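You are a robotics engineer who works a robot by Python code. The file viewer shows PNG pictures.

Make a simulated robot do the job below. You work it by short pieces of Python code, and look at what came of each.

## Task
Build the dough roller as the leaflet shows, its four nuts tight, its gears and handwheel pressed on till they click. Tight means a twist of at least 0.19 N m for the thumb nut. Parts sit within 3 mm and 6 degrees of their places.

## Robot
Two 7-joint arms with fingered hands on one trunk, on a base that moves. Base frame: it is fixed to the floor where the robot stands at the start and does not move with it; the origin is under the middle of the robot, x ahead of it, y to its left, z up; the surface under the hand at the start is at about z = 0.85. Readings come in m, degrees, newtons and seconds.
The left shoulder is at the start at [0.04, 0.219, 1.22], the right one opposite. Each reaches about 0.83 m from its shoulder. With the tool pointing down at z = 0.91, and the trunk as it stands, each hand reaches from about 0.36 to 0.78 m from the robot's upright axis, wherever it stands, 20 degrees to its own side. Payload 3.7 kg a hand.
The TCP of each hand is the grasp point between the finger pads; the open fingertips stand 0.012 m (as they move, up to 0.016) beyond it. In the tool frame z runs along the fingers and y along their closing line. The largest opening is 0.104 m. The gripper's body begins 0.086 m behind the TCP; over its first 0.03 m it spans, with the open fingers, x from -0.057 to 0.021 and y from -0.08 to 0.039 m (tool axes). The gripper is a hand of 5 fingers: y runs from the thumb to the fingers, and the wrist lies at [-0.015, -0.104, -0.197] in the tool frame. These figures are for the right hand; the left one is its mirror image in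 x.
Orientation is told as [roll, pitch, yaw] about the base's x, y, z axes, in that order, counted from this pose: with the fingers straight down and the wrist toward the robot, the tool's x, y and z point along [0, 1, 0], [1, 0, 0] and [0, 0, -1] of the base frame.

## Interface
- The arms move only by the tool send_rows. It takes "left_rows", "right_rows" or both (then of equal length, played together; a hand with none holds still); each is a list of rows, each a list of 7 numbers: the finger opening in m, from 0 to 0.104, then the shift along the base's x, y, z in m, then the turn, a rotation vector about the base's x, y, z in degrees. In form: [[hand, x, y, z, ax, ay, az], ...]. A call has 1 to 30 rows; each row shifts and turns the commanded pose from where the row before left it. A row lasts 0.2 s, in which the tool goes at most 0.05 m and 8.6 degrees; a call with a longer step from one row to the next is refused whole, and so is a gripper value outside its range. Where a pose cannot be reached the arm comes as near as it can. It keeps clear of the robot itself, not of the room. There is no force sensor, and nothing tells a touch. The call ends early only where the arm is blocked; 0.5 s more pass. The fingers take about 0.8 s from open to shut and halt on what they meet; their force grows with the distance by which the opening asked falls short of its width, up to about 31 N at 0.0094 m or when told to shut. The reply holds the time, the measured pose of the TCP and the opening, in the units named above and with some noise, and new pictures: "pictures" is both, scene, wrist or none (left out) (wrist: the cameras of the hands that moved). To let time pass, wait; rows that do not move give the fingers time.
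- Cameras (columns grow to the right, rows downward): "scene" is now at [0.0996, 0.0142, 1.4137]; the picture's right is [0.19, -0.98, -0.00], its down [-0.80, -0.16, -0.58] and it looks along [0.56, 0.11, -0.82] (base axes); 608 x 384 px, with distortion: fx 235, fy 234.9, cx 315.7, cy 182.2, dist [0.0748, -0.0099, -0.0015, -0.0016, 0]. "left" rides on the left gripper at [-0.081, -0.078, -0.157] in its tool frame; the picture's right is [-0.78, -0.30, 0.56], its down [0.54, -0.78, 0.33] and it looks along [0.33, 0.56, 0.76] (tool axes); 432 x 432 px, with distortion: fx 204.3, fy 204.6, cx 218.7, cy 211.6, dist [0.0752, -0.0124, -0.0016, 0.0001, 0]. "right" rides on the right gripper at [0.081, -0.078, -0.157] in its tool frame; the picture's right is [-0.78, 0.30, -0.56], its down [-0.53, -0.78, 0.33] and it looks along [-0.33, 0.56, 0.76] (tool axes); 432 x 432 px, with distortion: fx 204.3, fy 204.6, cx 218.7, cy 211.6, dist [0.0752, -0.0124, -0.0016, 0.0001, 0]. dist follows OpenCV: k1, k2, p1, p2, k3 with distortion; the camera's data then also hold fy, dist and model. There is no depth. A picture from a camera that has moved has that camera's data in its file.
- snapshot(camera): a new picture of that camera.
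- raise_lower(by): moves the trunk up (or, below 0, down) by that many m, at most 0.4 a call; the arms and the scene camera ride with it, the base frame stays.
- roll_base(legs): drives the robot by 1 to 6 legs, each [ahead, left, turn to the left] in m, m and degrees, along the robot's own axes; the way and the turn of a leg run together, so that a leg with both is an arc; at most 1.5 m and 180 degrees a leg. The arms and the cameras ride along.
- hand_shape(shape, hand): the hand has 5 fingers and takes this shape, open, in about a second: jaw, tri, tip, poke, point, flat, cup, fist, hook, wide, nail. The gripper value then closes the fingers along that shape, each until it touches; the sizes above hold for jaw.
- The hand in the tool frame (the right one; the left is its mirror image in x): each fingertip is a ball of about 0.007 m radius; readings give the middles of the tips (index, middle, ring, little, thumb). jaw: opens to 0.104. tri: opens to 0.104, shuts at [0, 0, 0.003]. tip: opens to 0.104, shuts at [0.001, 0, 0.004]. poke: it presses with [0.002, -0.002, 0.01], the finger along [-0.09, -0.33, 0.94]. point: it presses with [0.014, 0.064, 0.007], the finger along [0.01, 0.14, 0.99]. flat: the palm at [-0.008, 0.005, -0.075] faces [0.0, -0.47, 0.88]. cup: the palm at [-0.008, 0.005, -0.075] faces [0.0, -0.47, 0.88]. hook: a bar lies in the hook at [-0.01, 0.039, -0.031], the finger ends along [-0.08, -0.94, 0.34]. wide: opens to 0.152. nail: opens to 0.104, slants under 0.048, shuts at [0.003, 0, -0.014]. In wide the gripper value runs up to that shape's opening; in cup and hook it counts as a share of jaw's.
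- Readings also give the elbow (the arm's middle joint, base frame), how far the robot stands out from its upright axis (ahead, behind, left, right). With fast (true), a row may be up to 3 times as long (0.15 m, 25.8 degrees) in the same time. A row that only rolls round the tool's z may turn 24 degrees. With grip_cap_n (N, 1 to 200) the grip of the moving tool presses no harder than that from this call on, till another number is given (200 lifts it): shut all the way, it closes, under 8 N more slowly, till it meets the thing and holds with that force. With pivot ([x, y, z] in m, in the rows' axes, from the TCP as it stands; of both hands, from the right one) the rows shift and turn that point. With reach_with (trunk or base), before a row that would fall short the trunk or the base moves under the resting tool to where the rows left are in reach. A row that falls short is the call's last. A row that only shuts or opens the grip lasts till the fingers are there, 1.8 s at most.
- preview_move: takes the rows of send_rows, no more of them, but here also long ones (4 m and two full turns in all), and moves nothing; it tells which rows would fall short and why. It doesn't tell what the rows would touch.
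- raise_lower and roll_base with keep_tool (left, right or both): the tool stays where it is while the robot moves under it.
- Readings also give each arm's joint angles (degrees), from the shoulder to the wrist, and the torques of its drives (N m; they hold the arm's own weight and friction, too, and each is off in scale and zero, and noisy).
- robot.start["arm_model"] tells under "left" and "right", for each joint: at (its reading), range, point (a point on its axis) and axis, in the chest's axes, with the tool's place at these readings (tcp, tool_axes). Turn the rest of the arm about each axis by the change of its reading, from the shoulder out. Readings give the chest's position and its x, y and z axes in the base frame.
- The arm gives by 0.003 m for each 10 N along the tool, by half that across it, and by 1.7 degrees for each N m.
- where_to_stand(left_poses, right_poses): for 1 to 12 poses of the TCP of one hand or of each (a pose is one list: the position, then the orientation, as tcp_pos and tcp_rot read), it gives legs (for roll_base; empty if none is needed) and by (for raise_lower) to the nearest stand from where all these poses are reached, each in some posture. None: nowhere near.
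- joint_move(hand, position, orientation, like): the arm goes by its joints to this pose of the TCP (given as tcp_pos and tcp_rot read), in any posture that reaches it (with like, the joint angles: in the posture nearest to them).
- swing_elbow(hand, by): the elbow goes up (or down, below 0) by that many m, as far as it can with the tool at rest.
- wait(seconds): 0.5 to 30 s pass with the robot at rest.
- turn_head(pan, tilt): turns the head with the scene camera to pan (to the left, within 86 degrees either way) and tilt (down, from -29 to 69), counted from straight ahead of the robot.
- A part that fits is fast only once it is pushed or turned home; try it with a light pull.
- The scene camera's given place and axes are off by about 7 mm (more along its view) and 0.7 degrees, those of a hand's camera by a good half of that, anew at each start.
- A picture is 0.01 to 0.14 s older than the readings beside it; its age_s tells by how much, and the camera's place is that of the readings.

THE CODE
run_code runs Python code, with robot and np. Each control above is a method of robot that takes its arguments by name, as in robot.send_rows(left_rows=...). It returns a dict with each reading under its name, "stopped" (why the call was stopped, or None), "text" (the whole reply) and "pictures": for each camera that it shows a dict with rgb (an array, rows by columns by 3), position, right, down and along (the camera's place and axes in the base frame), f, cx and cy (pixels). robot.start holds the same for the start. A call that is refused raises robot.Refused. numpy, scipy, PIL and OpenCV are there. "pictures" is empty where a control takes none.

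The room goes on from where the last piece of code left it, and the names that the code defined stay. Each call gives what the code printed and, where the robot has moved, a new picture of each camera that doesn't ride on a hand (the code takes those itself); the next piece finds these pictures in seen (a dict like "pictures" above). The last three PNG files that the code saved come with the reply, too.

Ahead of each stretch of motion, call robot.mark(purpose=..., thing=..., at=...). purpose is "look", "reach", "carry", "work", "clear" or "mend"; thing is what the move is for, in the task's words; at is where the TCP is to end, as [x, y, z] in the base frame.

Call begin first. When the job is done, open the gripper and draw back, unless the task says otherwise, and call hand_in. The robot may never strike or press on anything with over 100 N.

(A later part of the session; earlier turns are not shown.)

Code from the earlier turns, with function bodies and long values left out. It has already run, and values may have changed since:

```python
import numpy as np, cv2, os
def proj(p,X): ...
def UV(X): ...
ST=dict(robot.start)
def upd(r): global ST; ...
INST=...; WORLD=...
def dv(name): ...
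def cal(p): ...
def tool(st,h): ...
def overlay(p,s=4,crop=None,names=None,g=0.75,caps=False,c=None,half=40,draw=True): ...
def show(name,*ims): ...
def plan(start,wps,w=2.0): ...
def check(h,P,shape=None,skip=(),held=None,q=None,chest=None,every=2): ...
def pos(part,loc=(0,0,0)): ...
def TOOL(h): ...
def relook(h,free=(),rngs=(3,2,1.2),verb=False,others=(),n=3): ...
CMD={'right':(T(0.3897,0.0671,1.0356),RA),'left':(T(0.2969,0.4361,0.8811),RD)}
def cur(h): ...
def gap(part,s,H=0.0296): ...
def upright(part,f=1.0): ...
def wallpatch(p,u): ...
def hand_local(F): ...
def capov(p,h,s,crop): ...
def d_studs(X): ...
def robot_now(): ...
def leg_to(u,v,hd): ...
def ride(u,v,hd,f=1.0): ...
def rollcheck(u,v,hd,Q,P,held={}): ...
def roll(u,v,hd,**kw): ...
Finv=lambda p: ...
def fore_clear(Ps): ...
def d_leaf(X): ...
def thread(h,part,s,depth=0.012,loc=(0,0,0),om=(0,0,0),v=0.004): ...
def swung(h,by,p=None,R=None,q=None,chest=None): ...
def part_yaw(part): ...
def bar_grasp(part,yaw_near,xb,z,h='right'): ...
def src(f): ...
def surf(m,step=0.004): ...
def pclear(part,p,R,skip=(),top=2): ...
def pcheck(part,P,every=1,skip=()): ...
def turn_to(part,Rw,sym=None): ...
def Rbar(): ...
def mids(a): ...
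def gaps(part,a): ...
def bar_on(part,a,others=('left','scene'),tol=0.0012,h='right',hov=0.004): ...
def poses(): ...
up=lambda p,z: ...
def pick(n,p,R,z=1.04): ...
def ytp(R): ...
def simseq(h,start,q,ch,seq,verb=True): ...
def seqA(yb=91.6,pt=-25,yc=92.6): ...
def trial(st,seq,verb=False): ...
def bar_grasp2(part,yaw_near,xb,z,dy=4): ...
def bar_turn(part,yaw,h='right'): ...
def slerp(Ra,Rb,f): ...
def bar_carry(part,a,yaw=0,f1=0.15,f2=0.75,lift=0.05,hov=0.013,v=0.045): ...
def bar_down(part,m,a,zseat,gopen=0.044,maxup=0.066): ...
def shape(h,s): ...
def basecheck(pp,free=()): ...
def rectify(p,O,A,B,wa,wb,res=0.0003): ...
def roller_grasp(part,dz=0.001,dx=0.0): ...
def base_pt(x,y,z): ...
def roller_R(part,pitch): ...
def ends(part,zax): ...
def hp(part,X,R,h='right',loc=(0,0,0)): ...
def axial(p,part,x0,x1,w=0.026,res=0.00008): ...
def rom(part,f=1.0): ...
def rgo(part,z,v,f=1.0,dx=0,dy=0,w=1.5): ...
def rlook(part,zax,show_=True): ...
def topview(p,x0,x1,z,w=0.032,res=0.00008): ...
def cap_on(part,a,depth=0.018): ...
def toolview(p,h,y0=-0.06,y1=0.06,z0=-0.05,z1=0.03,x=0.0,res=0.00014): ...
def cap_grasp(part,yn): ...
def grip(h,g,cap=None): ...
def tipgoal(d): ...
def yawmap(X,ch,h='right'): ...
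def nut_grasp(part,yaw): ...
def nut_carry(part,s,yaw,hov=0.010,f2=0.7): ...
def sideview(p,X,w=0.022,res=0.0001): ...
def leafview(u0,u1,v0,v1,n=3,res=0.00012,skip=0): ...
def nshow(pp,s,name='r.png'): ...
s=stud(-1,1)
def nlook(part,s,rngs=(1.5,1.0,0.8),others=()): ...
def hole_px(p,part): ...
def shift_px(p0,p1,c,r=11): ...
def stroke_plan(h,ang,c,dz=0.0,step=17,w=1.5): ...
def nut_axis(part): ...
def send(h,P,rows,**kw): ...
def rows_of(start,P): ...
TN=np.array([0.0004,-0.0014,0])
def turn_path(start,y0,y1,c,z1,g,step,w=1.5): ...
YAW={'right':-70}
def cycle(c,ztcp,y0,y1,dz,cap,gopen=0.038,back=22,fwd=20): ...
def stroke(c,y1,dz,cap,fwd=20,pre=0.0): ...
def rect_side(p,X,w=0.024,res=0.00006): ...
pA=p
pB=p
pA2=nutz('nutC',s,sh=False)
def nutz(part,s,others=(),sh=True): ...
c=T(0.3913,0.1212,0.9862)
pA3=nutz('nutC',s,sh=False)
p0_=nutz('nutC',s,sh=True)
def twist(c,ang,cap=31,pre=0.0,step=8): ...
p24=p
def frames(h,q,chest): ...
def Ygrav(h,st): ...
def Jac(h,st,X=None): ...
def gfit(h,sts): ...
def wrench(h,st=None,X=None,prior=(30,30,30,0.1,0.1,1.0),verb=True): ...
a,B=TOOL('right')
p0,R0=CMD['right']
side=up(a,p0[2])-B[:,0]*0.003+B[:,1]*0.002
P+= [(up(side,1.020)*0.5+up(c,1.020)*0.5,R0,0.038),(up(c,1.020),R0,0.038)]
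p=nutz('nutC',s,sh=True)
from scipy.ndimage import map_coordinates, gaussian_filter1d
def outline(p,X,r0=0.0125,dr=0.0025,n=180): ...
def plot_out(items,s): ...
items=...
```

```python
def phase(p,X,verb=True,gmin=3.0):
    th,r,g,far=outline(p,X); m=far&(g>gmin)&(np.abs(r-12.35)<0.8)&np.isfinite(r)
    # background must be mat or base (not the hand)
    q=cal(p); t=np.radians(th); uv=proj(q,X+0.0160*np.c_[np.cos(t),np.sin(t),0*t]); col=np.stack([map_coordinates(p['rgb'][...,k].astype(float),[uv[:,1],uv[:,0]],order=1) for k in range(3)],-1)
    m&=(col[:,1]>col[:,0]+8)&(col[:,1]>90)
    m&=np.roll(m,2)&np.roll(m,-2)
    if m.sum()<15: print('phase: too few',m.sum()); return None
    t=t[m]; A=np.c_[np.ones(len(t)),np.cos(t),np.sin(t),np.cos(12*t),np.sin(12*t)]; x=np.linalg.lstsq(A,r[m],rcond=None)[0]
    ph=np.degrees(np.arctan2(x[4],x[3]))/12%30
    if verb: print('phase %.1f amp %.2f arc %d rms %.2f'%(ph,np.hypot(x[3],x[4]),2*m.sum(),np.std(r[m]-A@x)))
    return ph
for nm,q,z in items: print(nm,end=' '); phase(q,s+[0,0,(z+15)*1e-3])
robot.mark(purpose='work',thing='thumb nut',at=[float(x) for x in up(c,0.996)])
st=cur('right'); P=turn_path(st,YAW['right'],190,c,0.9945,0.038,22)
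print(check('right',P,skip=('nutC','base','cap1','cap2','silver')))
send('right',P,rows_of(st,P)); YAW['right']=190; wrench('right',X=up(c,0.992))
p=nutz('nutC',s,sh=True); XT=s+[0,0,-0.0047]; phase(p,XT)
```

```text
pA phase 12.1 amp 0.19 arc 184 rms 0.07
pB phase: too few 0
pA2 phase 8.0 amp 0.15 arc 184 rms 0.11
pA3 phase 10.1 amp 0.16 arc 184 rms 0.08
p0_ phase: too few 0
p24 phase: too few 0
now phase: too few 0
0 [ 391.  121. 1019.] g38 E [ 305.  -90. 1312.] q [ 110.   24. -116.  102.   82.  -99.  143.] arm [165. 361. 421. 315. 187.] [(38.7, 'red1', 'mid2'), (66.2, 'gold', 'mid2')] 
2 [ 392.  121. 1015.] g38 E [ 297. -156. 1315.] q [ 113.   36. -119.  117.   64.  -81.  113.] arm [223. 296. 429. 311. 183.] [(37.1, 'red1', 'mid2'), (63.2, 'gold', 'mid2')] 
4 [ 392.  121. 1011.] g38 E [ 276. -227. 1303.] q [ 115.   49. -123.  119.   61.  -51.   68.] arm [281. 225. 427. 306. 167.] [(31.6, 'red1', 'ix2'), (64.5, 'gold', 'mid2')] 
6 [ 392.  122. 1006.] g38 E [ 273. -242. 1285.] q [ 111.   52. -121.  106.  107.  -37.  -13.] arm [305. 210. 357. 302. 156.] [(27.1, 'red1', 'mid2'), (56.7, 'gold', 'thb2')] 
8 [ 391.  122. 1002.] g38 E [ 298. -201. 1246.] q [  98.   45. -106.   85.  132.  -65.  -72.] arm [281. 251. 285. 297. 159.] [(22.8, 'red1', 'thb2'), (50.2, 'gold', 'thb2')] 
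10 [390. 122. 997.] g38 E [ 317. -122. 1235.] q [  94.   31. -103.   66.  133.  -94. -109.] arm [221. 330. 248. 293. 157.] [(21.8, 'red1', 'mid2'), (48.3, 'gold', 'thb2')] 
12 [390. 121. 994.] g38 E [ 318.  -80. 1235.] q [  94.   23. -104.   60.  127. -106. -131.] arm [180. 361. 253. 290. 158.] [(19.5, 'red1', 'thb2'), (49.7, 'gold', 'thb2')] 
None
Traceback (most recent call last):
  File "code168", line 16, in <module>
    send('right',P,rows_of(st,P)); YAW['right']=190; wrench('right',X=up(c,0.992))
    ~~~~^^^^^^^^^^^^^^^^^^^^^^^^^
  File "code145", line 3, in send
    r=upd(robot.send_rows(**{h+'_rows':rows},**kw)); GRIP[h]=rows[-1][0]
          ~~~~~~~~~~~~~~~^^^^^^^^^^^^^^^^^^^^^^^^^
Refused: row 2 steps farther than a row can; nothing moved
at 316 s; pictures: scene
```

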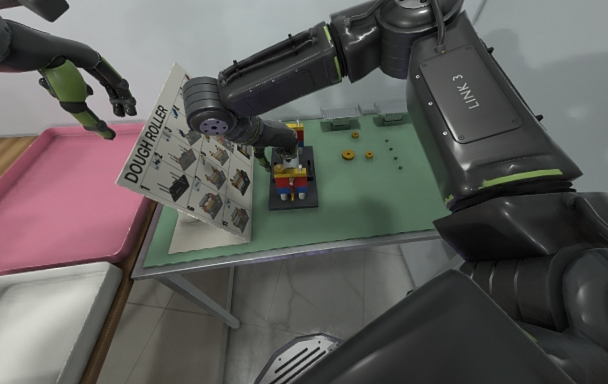

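```python
st=cur('right'); P=turn_path(st,YAW['right'],190,c,st[0][2],0.038,22)
P=P[:-1]+plan(P[-2],[dict(p=up(P[-1][0],0.9945),R=P[-1][1],v=0.012)],w=1.5)
send('right',P,rows_of(st,P)); YAW['right']=190; wrench('right',X=up(c,0.992))
p=nutz('nutC',s,sh=True); XT=s+[0,0,-0.0047]; phase(p,XT)
```

```text
right uvz [392.4 119.8 995.6] rpy [  -0.1    0.1 -169.9] gap 0.037 E [ 320.  -84. 1229.] q [92.6, 23.9, -100.6, 61.2, 124.6, -107.1, -129.4] t 319.6
   off [ 2.5 -1.6  1.1] [ 0.1 -0.1  0.1]
t 319.6 F(uvz) [-0.   0.1 -0.5] M [ 0.02  0.01 -0.  ] sd [0.6  0.55 0.73 0.09 0.09 0.07] res [ 0.12  0.17 -0.26  0.09  0.01  0.07 -0.02]
nut in tool [-0.2 -0.5 13.1] z -19.01 d [-0.1  0.7 -0. ]
phase 25.6 amp 0.18 arc 78 rms 0.06
at 320 s; pictures: scene, r.png
```

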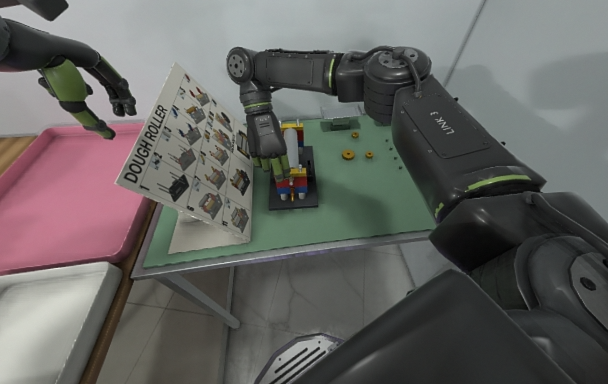

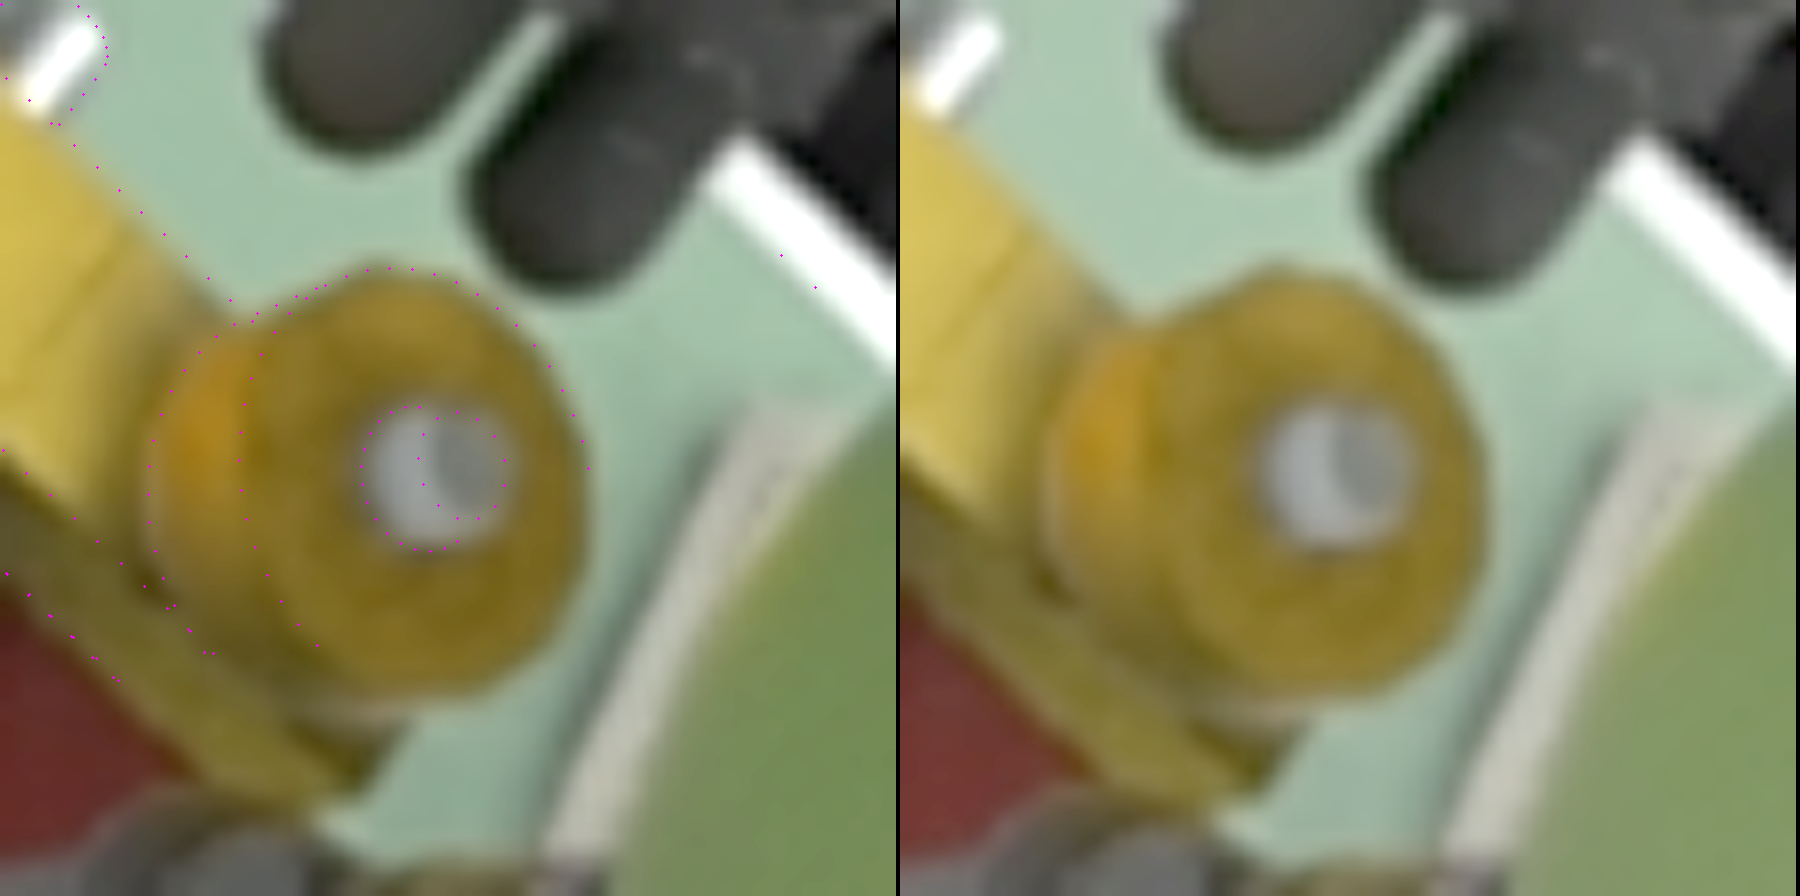

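```python
def phase(p,X,verb=True,gmin=3.0):
    th,r,g,far=outline(p,X); m=far&(g>gmin)&(np.abs(r-12.35)<0.9)&np.isfinite(r)
    q=cal(p); t=np.radians(th); uv=proj(q,X+0.0150*np.c_[np.cos(t),np.sin(t),0*t]); col=np.stack([map_coordinates(p['rgb'][...,k].astype(float),[uv[:,1],uv[:,0]],order=1) for k in range(3)],-1)
    m&=(col[:,2]>105)
    m&=np.roll(m,2)&np.roll(m,-2)
    if m.sum()<15: print('phase: too few',m.sum()); return None
    t=t[m]; A=np.c_[np.ones(len(t)),np.cos(t),np.sin(t),np.cos(12*t),np.sin(12*t)]; x=np.linalg.lstsq(A,r[m],rcond=None)[0]
    ph=np.degrees(np.arctan2(x[4],x[3]))/12%30
    if verb: print('phase %.1f amp %.2f arc %d rms %.2f'%(ph,np.hypot(x[3],x[4]),2*m.sum(),np.std(r[m]-A@x)))
    return ph
phase(p,XT); pO=p
def wt(h='right',X=None,st=None):
    st=st or ST; w=wrench(h,st,X=X,verb=False); a,B=tool(st,h); print('   F tool',(B.T@w[:3]).round(1),'Mz %.3f'%w[5]); return w
c=up(CMD['right'][0]+CMD['right'][1]@TN,0.992); print(UV(c)*1e3)
twist(c,-12,cap=15,step=6); wt(X=up(s,0.992))
p=nutz('nutC',s,sh=True); phase(p,XT)
```

```text
phase: too few 1
[391.3 121.2 992. ]
right uvz [392.2 119.4 995.7] rpy [  0.1  -0.1 178. ] gap 0.0145 E [ 316. -100. 1228.] q [91.9, 27.2, -98.9, 63.1, 127.0, -102.6, -119.1] t 321.5
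   off [ 2.3 -2.2  1.2] [-0.1  0.1  0. ]
   torq [14.9, -1.53, 5.24, 0.66, 1.02, -0.2, 0.13] tips [[8.7, 13.5, 3.9], [-9.2, 16.1, 3.7], [-1.8, -17.6, 3.3]]
   F tool [-1.2  2.2  1.1] Mz -0.033
nut in tool [-1.1 -0.7 13.2] z -18.82 d [-0.6 -0.2  0.2]
phase: too few 3
at 322 s; pictures: scene, r.png
```

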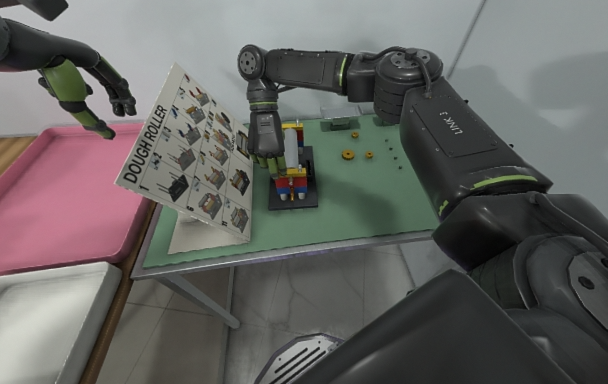

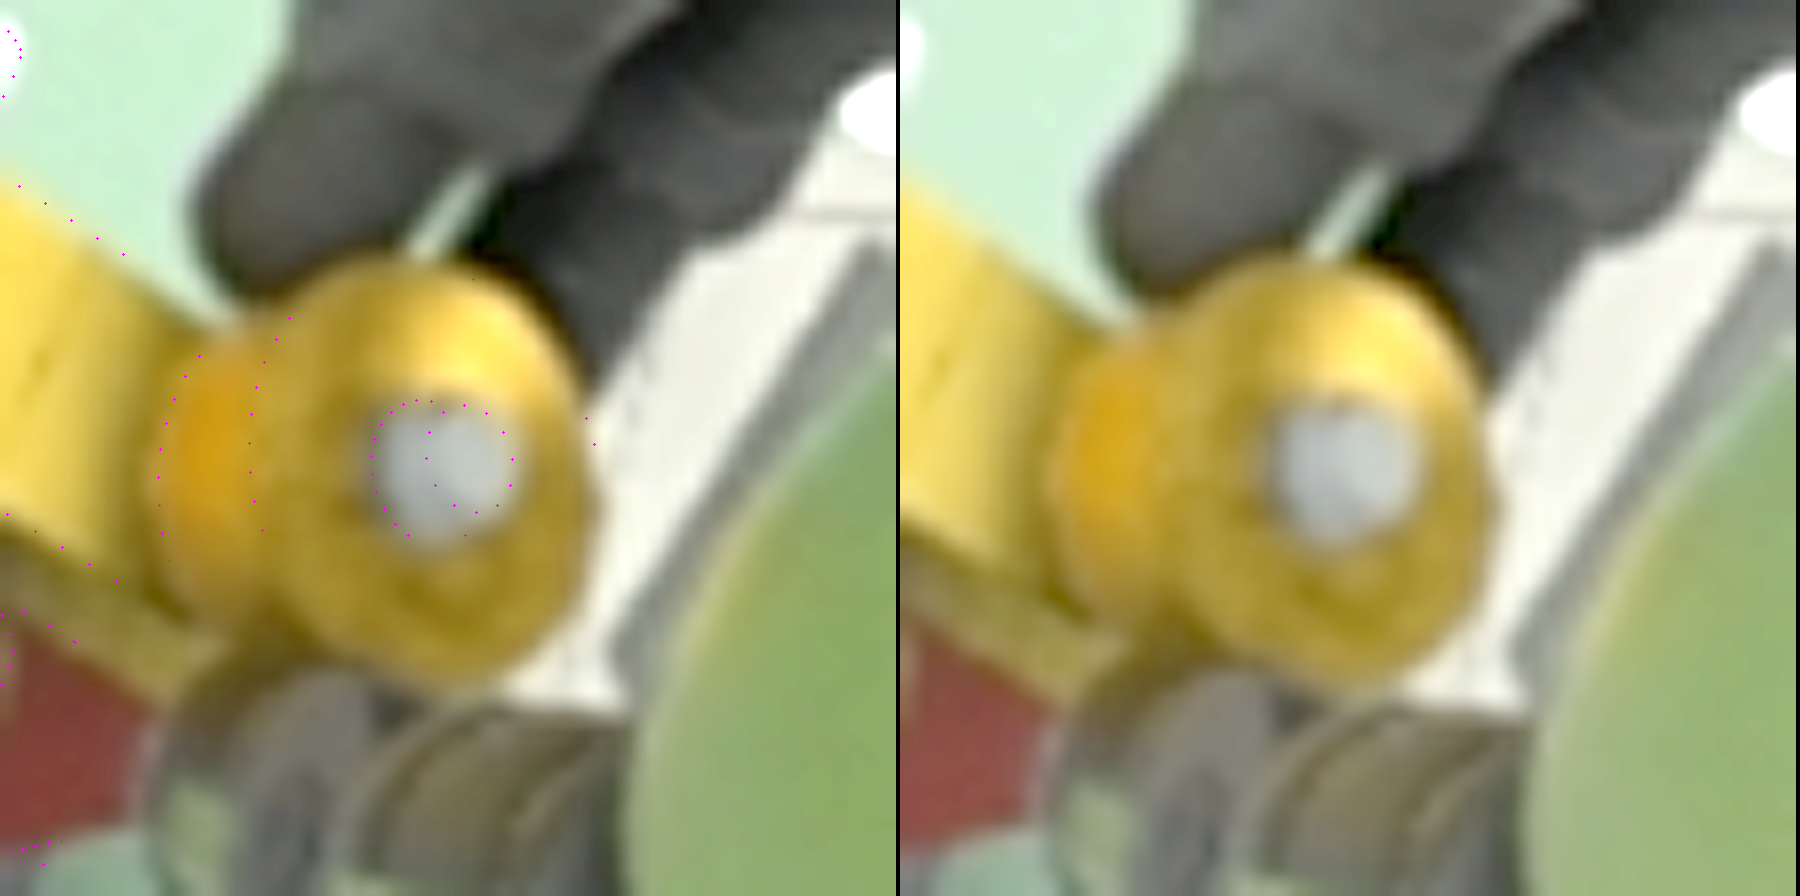

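```python
def phase(p,X,verb=True,gmin=2.0):
    th,r,g,far=outline(p,X); m=far&(g>gmin)&(np.abs(r-12.35)<0.9)&np.isfinite(r)
    q=cal(p); t=np.radians(th); cf=lambda rr:np.stack([map_coordinates(p['rgb'][...,k].astype(float),proj(q,X+rr*np.c_[np.cos(t),np.sin(t),0*t]).T[::-1],order=1) for k in range(3)],-1)
    col=cf(0.0150); inn=np.median(cf(0.009),0)
    m&=(col[:,2]>0.8*inn[0])&(col[:,1]>inn[1])
    m&=np.roll(m,2)&np.roll(m,-2)
    if m.sum()<15: print('phase: too few',m.sum()); return None
    t=t[m]; A=np.c_[np.ones(len(t)),np.cos(t),np.sin(t),np.cos(12*t),np.sin(12*t)]; x=np.linalg.lstsq(A,r[m],rcond=None)[0]
    ph=np.degrees(np.arctan2(x[4],x[3]))/12%30
    if verb: print('phase %.1f amp %.2f arc %d rms %.2f'%(ph,np.hypot(x[3],x[4]),2*m.sum(),np.std(r[m]-A@x)))
    return ph
phase(pO,XT); phase(p,XT); p12=p
plot_out([('open',pO,-19.3),('12',p,-19.3)],s)
```

```text
phase 26.6 amp 0.15 arc 164 rms 0.08
phase 28.1 amp 0.15 arc 56 rms 0.12
at 322 s; pictures: r.png
```

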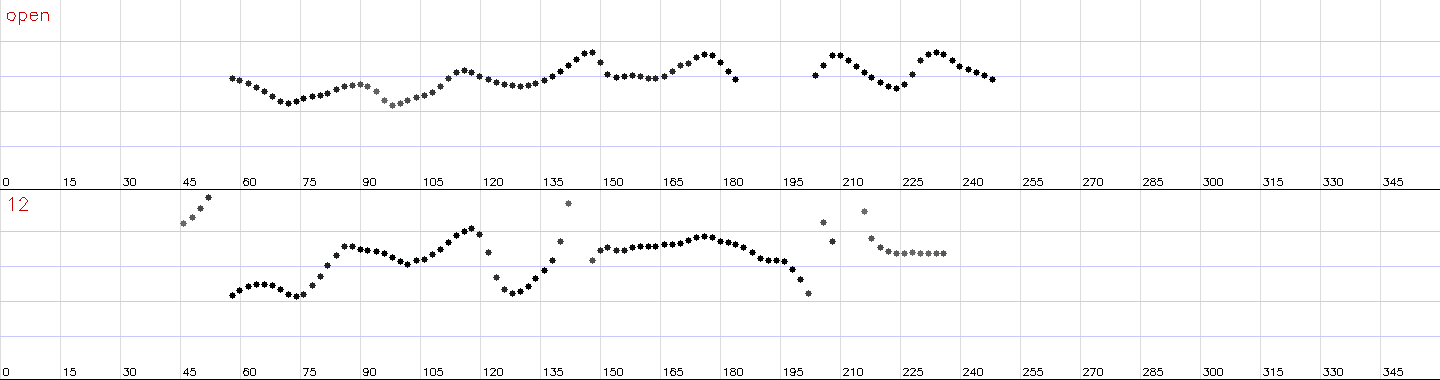

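```python
twist(c,-12,cap=15,step=6); wt(X=up(s,0.992))
p=nutz('nutC',s,sh=True); phase(p,XT); p24=p
show('r2.png',overlay(p12,14,c=s,half=28,draw=False,g=0.6),overlay(p24,14,c=s,half=28,draw=False,g=0.6))
plot_out([('open',pO,-19.3),('12',p12,-19.3),('24',p,-19.3)],s)
```

```text
right uvz [392.3 120.  995.1] rpy [ -0.2  -0.3 166.6] gap 0.0144 E [ 316. -121. 1229.] q [91.8, 30.9, -99.0, 66.4, 129.5, -96.2, -110.0] t 322.6
   off [ 2.3 -1.9  0.6] [0.2 0.3 0.6]
   torq [14.65, -1.46, 5.7, 0.48, 1.27, 0.25, 0.25] tips [[9.3, 12.5, 3.5], [-9.0, 15.3, 4.9], [-4.2, -17.7, 2.3]]
   F tool [-2.   2.6  1.1] Mz -0.249
nut in tool [-1.6 -0.5  9.7] z -16.00 d [0. 0. 0.]
phase 26.7 amp 0.20 arc 32 rms 0.01
at 323 s; pictures: scene, r2.png, r.png
```

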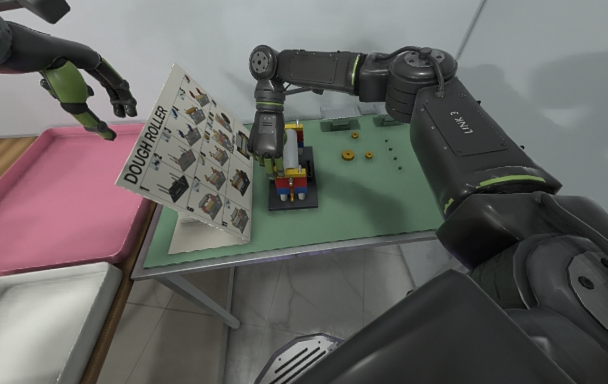

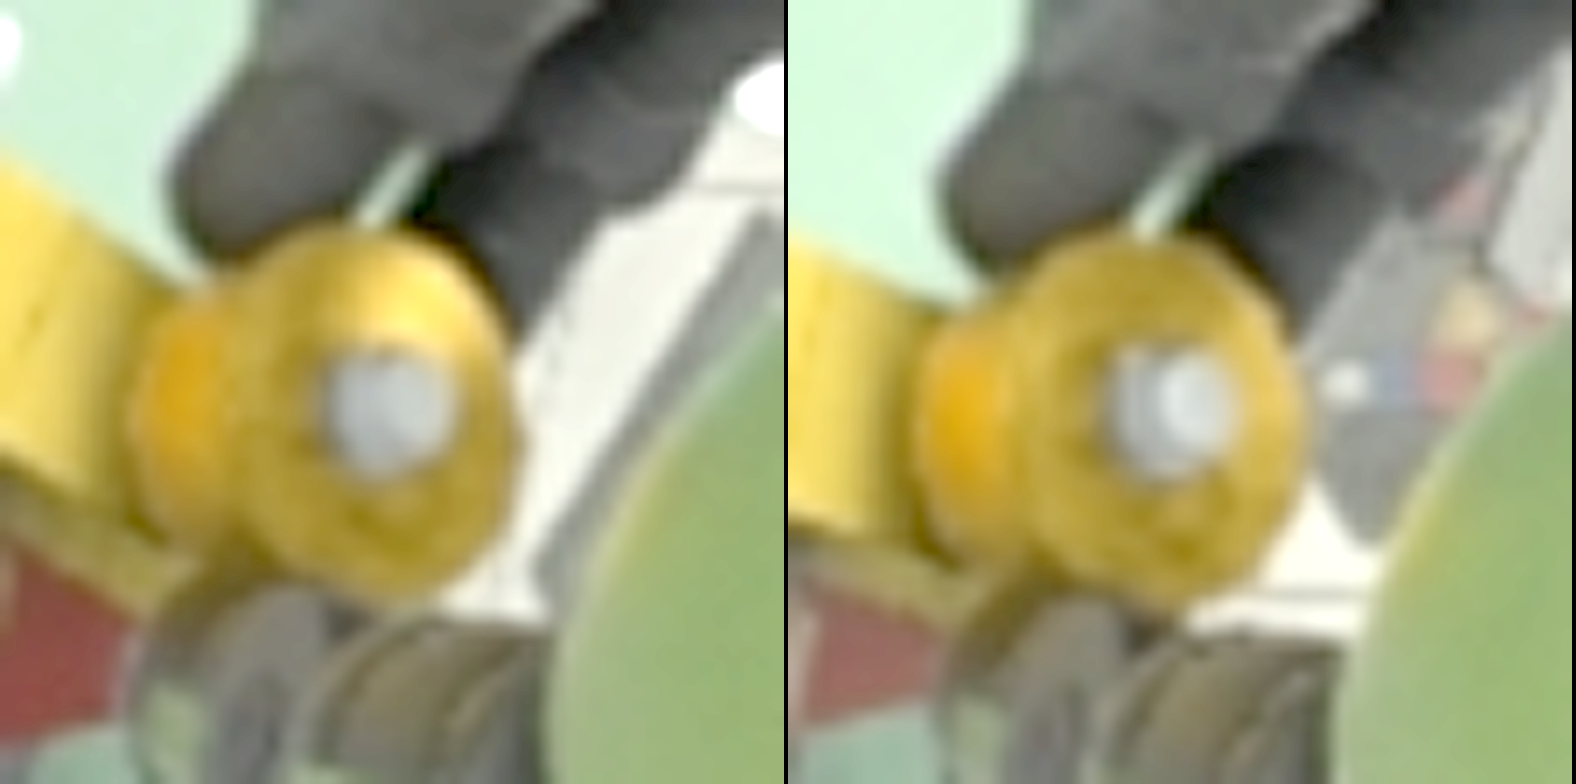

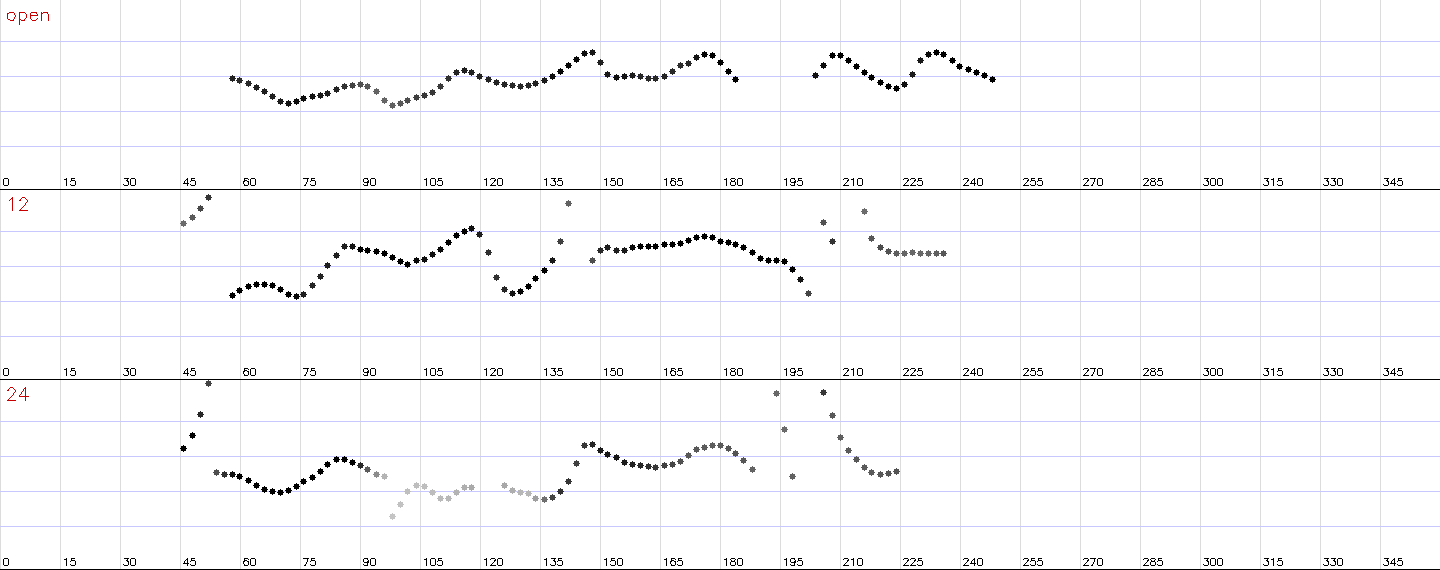

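```python
INST[WORLD['nutC']]['t'][2]=dv('sH')-0.0193; INST[WORLD['nutC']]['t0'][2]=dv('sH')-0.0193; INST[WORLD['nutC']]['sig'][2]=0.0005
L1=[ST]
for i in range(4): L1.append(upd(robot.wait(seconds=0.5)))
for st in L1: wt(X=up(s,0.992),st=st); print('      ',st['right_joint torques'],st['right_tcp_rot'],(UV(np.array(st['right_tcp_pos']))*1e3).round(1),(np.array(st['right_fingertips'])[[0,1,4]]*1e3).round(1).tolist())
```

```text
F tool [-2.   2.6  1.1] Mz -0.249
       [14.65, -1.46, 5.7, 0.48, 1.27, 0.25, 0.25] [-0.2, -0.3, 176.3] [392.3 120.  995.1] [[9.3, 12.5, 3.5], [-9.0, 15.3, 4.9], [-4.2, -17.7, 2.3]]
   F tool [-1.9  2.3  1.4] Mz -0.219
       [15.01, -1.66, 5.49, 0.93, 1.1, 0.24, 0.26] [-0.2, -0.3, 176.3] [392.4 120.3 995.2] [[9.3, 12.5, 3.5], [-9.0, 15.3, 4.9], [-4.2, -17.7, 2.3]]
   F tool [-1.5  2.5  0.2] Mz -0.253
       [15.46, -1.52, 5.79, 1.11, 1.19, 0.13, 0.32] [-0.1, -0.3, 176.3] [392.5 120.5 995. ] [[8.9, 11.8, 3.5], [-9.0, 15.3, 4.9], [-1.9, -18.3, 2.9]]
   F tool [-3.2  1.7  0.3] Mz -0.132
       [15.15, -2.61, 6.31, 0.26, 1.15, 0.4, 0.16] [-0.2, -0.2, 176.1] [391.5 118.9 994.4] [[8.9, 11.8, 3.5], [-9.0, 15.3, 4.9], [5.5, -16.6, 2.7]]
   F tool [-3.4  1.  -0.1] Mz -0.113
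       [15.85, -2.27, 6.33, 0.28, 1.1, 0.49, 0.12] [-0.1, -0.2, 176.1] [391.6 119.  994.4] [[8.9, 11.8, 3.5], [-7.8, 15.2, 3.9], [5.1, -16.8, 3.7]]
at 325 s; pictures: scene
```

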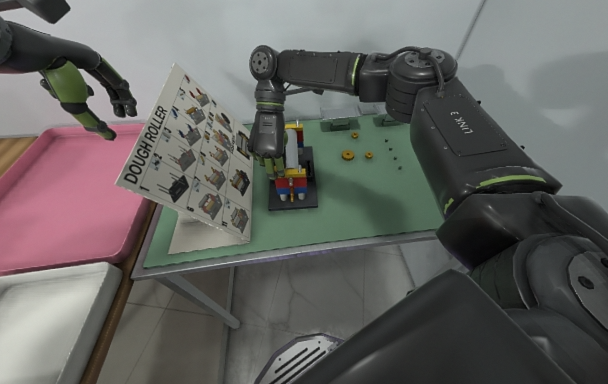

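```python
twist(c,-14,cap=20,step=7); wt(X=up(s,0.992))
p=relook('right',[],rngs=(4,3,2,1.2)); a,B=TOOL('right'); print('nut in tool',(B.T@(pos('nutC')-a)*1e3).round(1)); phase(p,XT)
show('r2.png',overlay(p,14,c=s,half=28,draw=False,g=0.6))
plot_out([('open',pO,-19.3),('24',p24,-19.3),('38',p,-19.3)],s)
```

```text
right uvz [389.2 117.3 995.2] rpy [  0.3  -0.5 152.2] gap 0.0131 E [ 313. -150. 1225.] q [91.1, 35.8, -97.7, 71.5, 130.3, -88.2, -97.8] t 325.8
   off [-1.  -4.9  0.7] [-0.1  0.6  0.2]
   torq [15.22, -2.87, 7.53, 0.0, 1.11, 2.08, -0.14] tips [[7.5, 10.4, 3.2], [-7.3, 15.0, 4.2], [3.7, -15.1, 3.6]]
   F tool [-9.3  1.5  1.9] Mz -0.132
nut in tool [-5.  -1.3 12.5]
phase 29.4 amp 0.16 arc 72 rms 0.10
at 326 s; pictures: scene, r2.png, r.png
```

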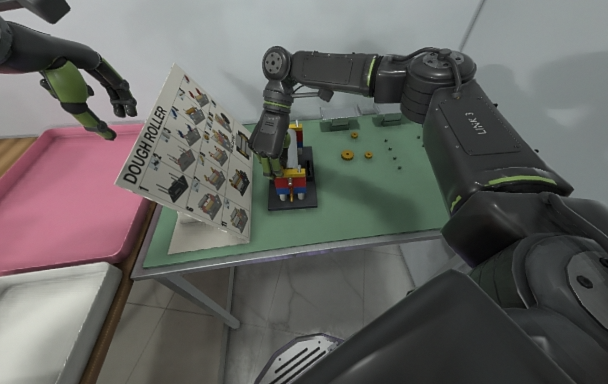

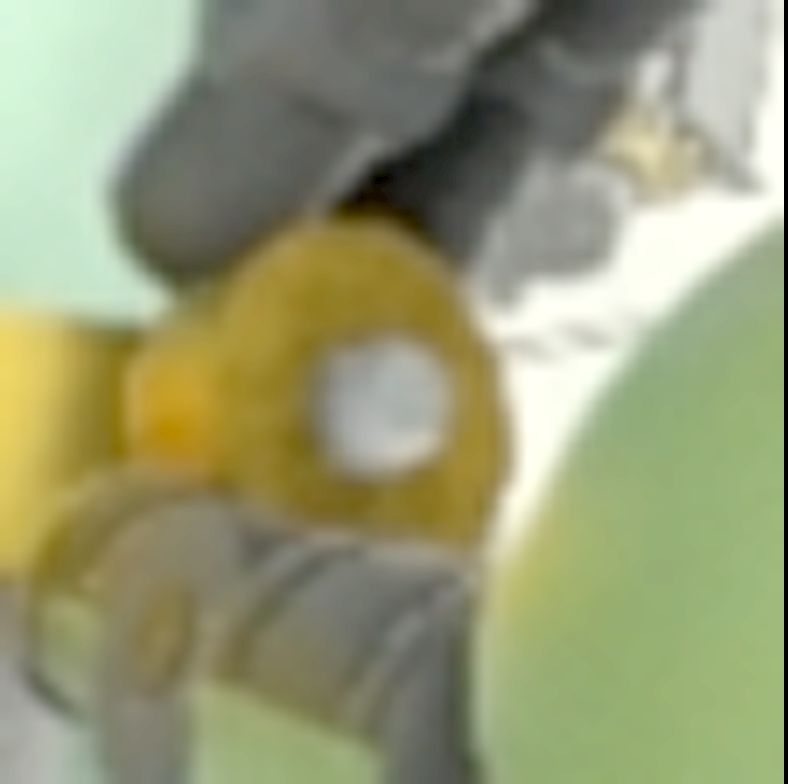

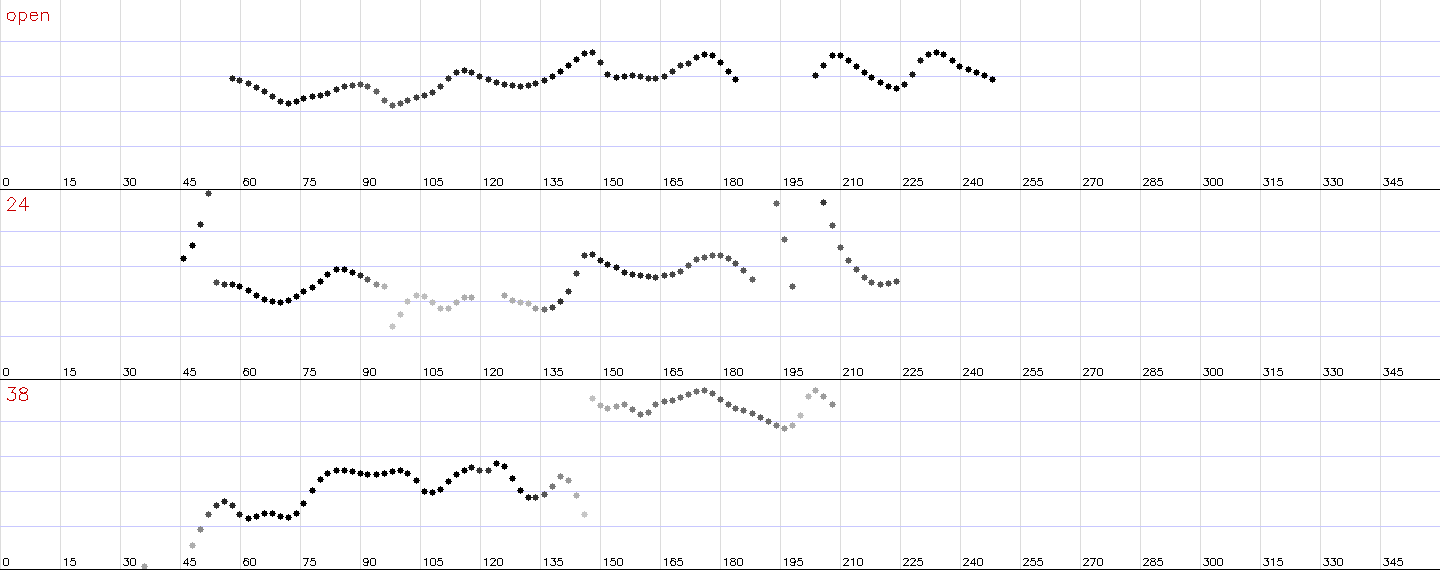

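```python
grip('right',0.036); wt(X=up(s,0.992))
p=relook('right',[],rngs=(4,3,2,1.2)); a,B=TOOL('right'); print('nut in tool',(B.T@(pos('nutC')-a)*1e3).round(1)); phase(p,XT); pO2=p
show('r2.png',overlay(p,14,c=s,half=28,draw=False,g=0.6))
plot_out([('open',pO,-19.3),('open2',p,-19.3)],s)
```

```text
right uvz [390.3 121.9 994.7] rpy [ -0.1  -0.1 152.2] gap 0.0343 E [ 314. -147. 1225.] q [91.3, 35.7, -97.7, 71.7, 130.1, -87.8, -97.6] t 327.3
   tips [[0.0095, 0.025, 0.0037], [-0.0075, 0.0256, 0.0034], [-0.025, -0.0067, -0.0543], [-0.0358, -0.0088, -0.0621], [-0.0002, -0.0262, 0.0032]]
   F tool [0.1 0.3 1. ] Mz 0.006
nut in tool [-0.1 -2.5 13. ]
phase 29.7 amp 0.18 arc 106 rms 0.09
at 327 s; pictures: scene, r2.png, r.png
```

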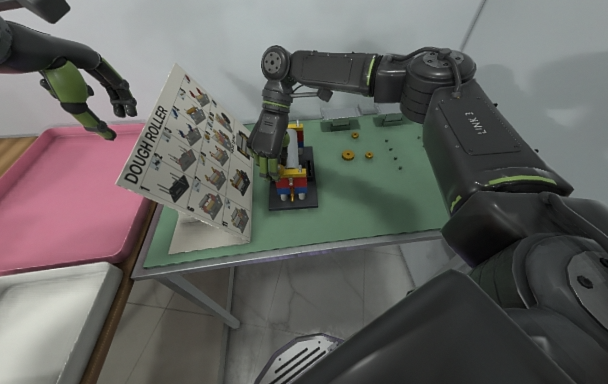

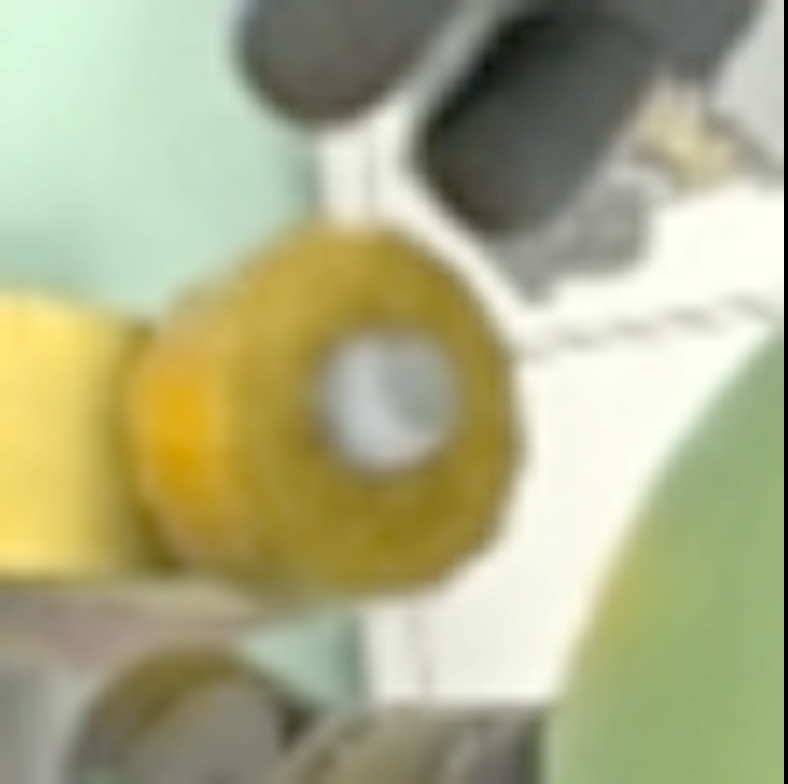

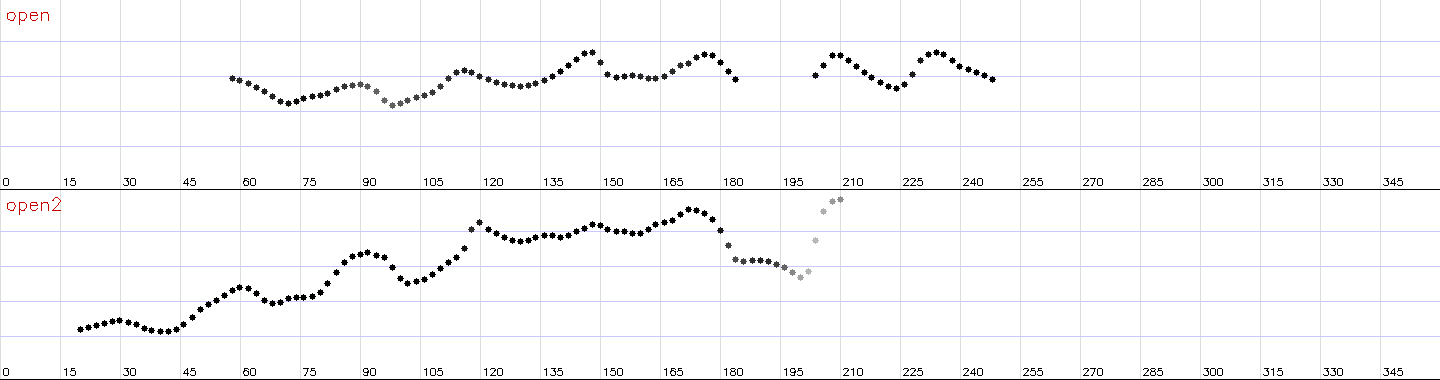

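```python
c=up(CMD['right'][0]+CMD['right'][1]@TN,0.992)
twist(c,-22,cap=20,step=8); wt(X=up(s,0.992))
p=relook('right',[],rngs=(4,3,2,1.2)); a,B=TOOL('right'); print('nut in tool',(B.T@(pos('nutC')-a)*1e3).round(1)); phase(p,XT)
show('r2.png',overlay(p,14,c=s,half=28,draw=False,g=0.6))
plot_out([('open',pO,-19.3),('open2',pO2,-19.3),('now',p,-19.3)],s)
```

```text
right uvz [391.4 120.8 995.4] rpy [  0.2  -0.3 130.4] gap 0.0148 E [ 302. -189. 1232.] q [95.2, 43.0, -102.2, 81.3, 132.1, -72.5, -79.7] t 329.6
   off [ 0.7 -1.8  0.9] [0.  0.4 0.4]
   torq [14.75, -1.73, 7.28, -1.61, 0.41, 1.48, 0.03] tips [[9.3, 10.9, 3.1], [-8.4, 17.6, 5.4], [-4.6, -16.8, 2.0]]
   F tool [-5.8  0.2  0.4] Mz -0.130
nut in tool [-2.2 -0.3 12.9]
phase 23.0 amp 0.15 arc 92 rms 0.03
at 330 s; pictures: scene, r2.png, r.png
```

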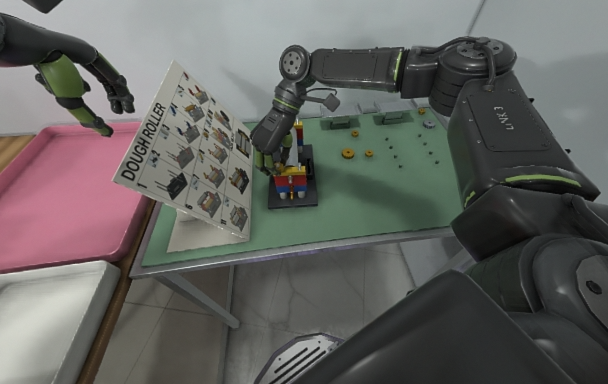

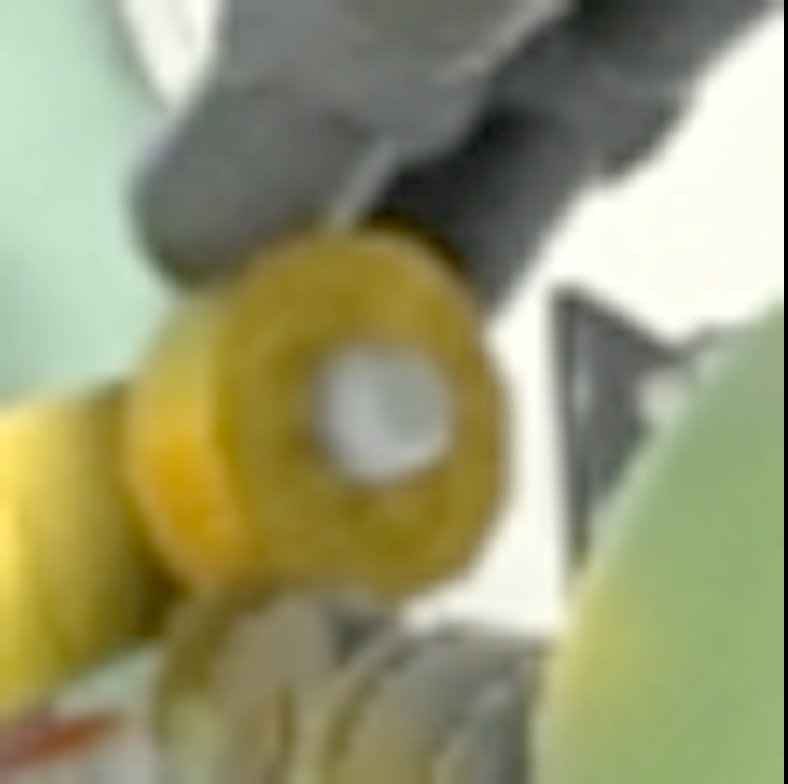

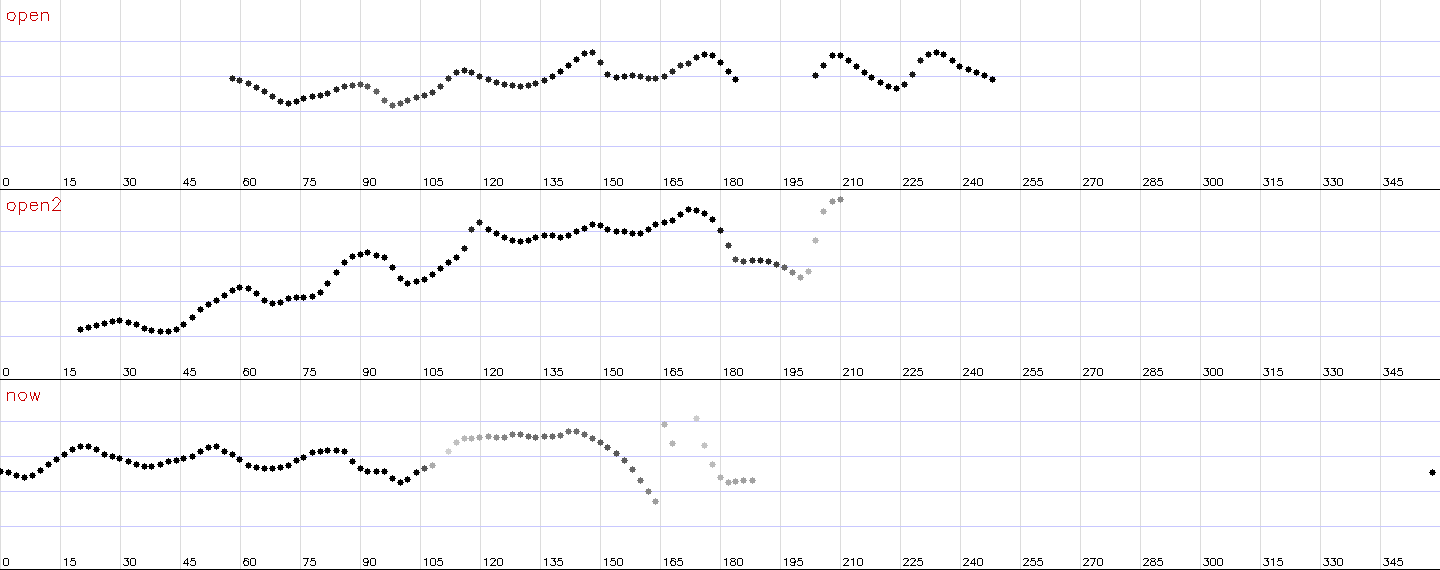

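```python
twist(c,-12,cap=20,step=8); wt(X=up(s,0.992))
p=relook('right',[],rngs=(4,3,2,1.2)); a,B=TOOL('right'); print('nut in tool',(B.T@(pos('nutC')-a)*1e3).round(1)); phase(p,XT)
show('r2.png',overlay(p,14,c=s,half=28,draw=False,g=0.6))
plot_out([('open',pO,-19.3),('now',p,-19.3)],s)
```

```text
right uvz [390.9 120.4 995.6] rpy [  0.2  -0.3 118.8] gap 0.0144 E [ 294. -209. 1235.] q [96.0, 46.8, -102.9, 87.3, 129.2, -64.3, -68.1] t 330.7
   off [-0.1 -2.3  1.1] [0.1 0.3 0.8]
   torq [15.06, -0.47, 7.91, -1.85, 0.25, 2.04, 0.22] tips [[9.7, 10.9, 3.2], [-7.6, 18.7, 5.0], [-2.4, -17.4, 3.3]]
   F tool [-6.7  0.7 -0.7] Mz -0.428
nut in tool [-2.6  0.1 12.9]
phase 22.5 amp 0.08 arc 54 rms 0.07
at 331 s; pictures: scene, r2.png, r.png
```

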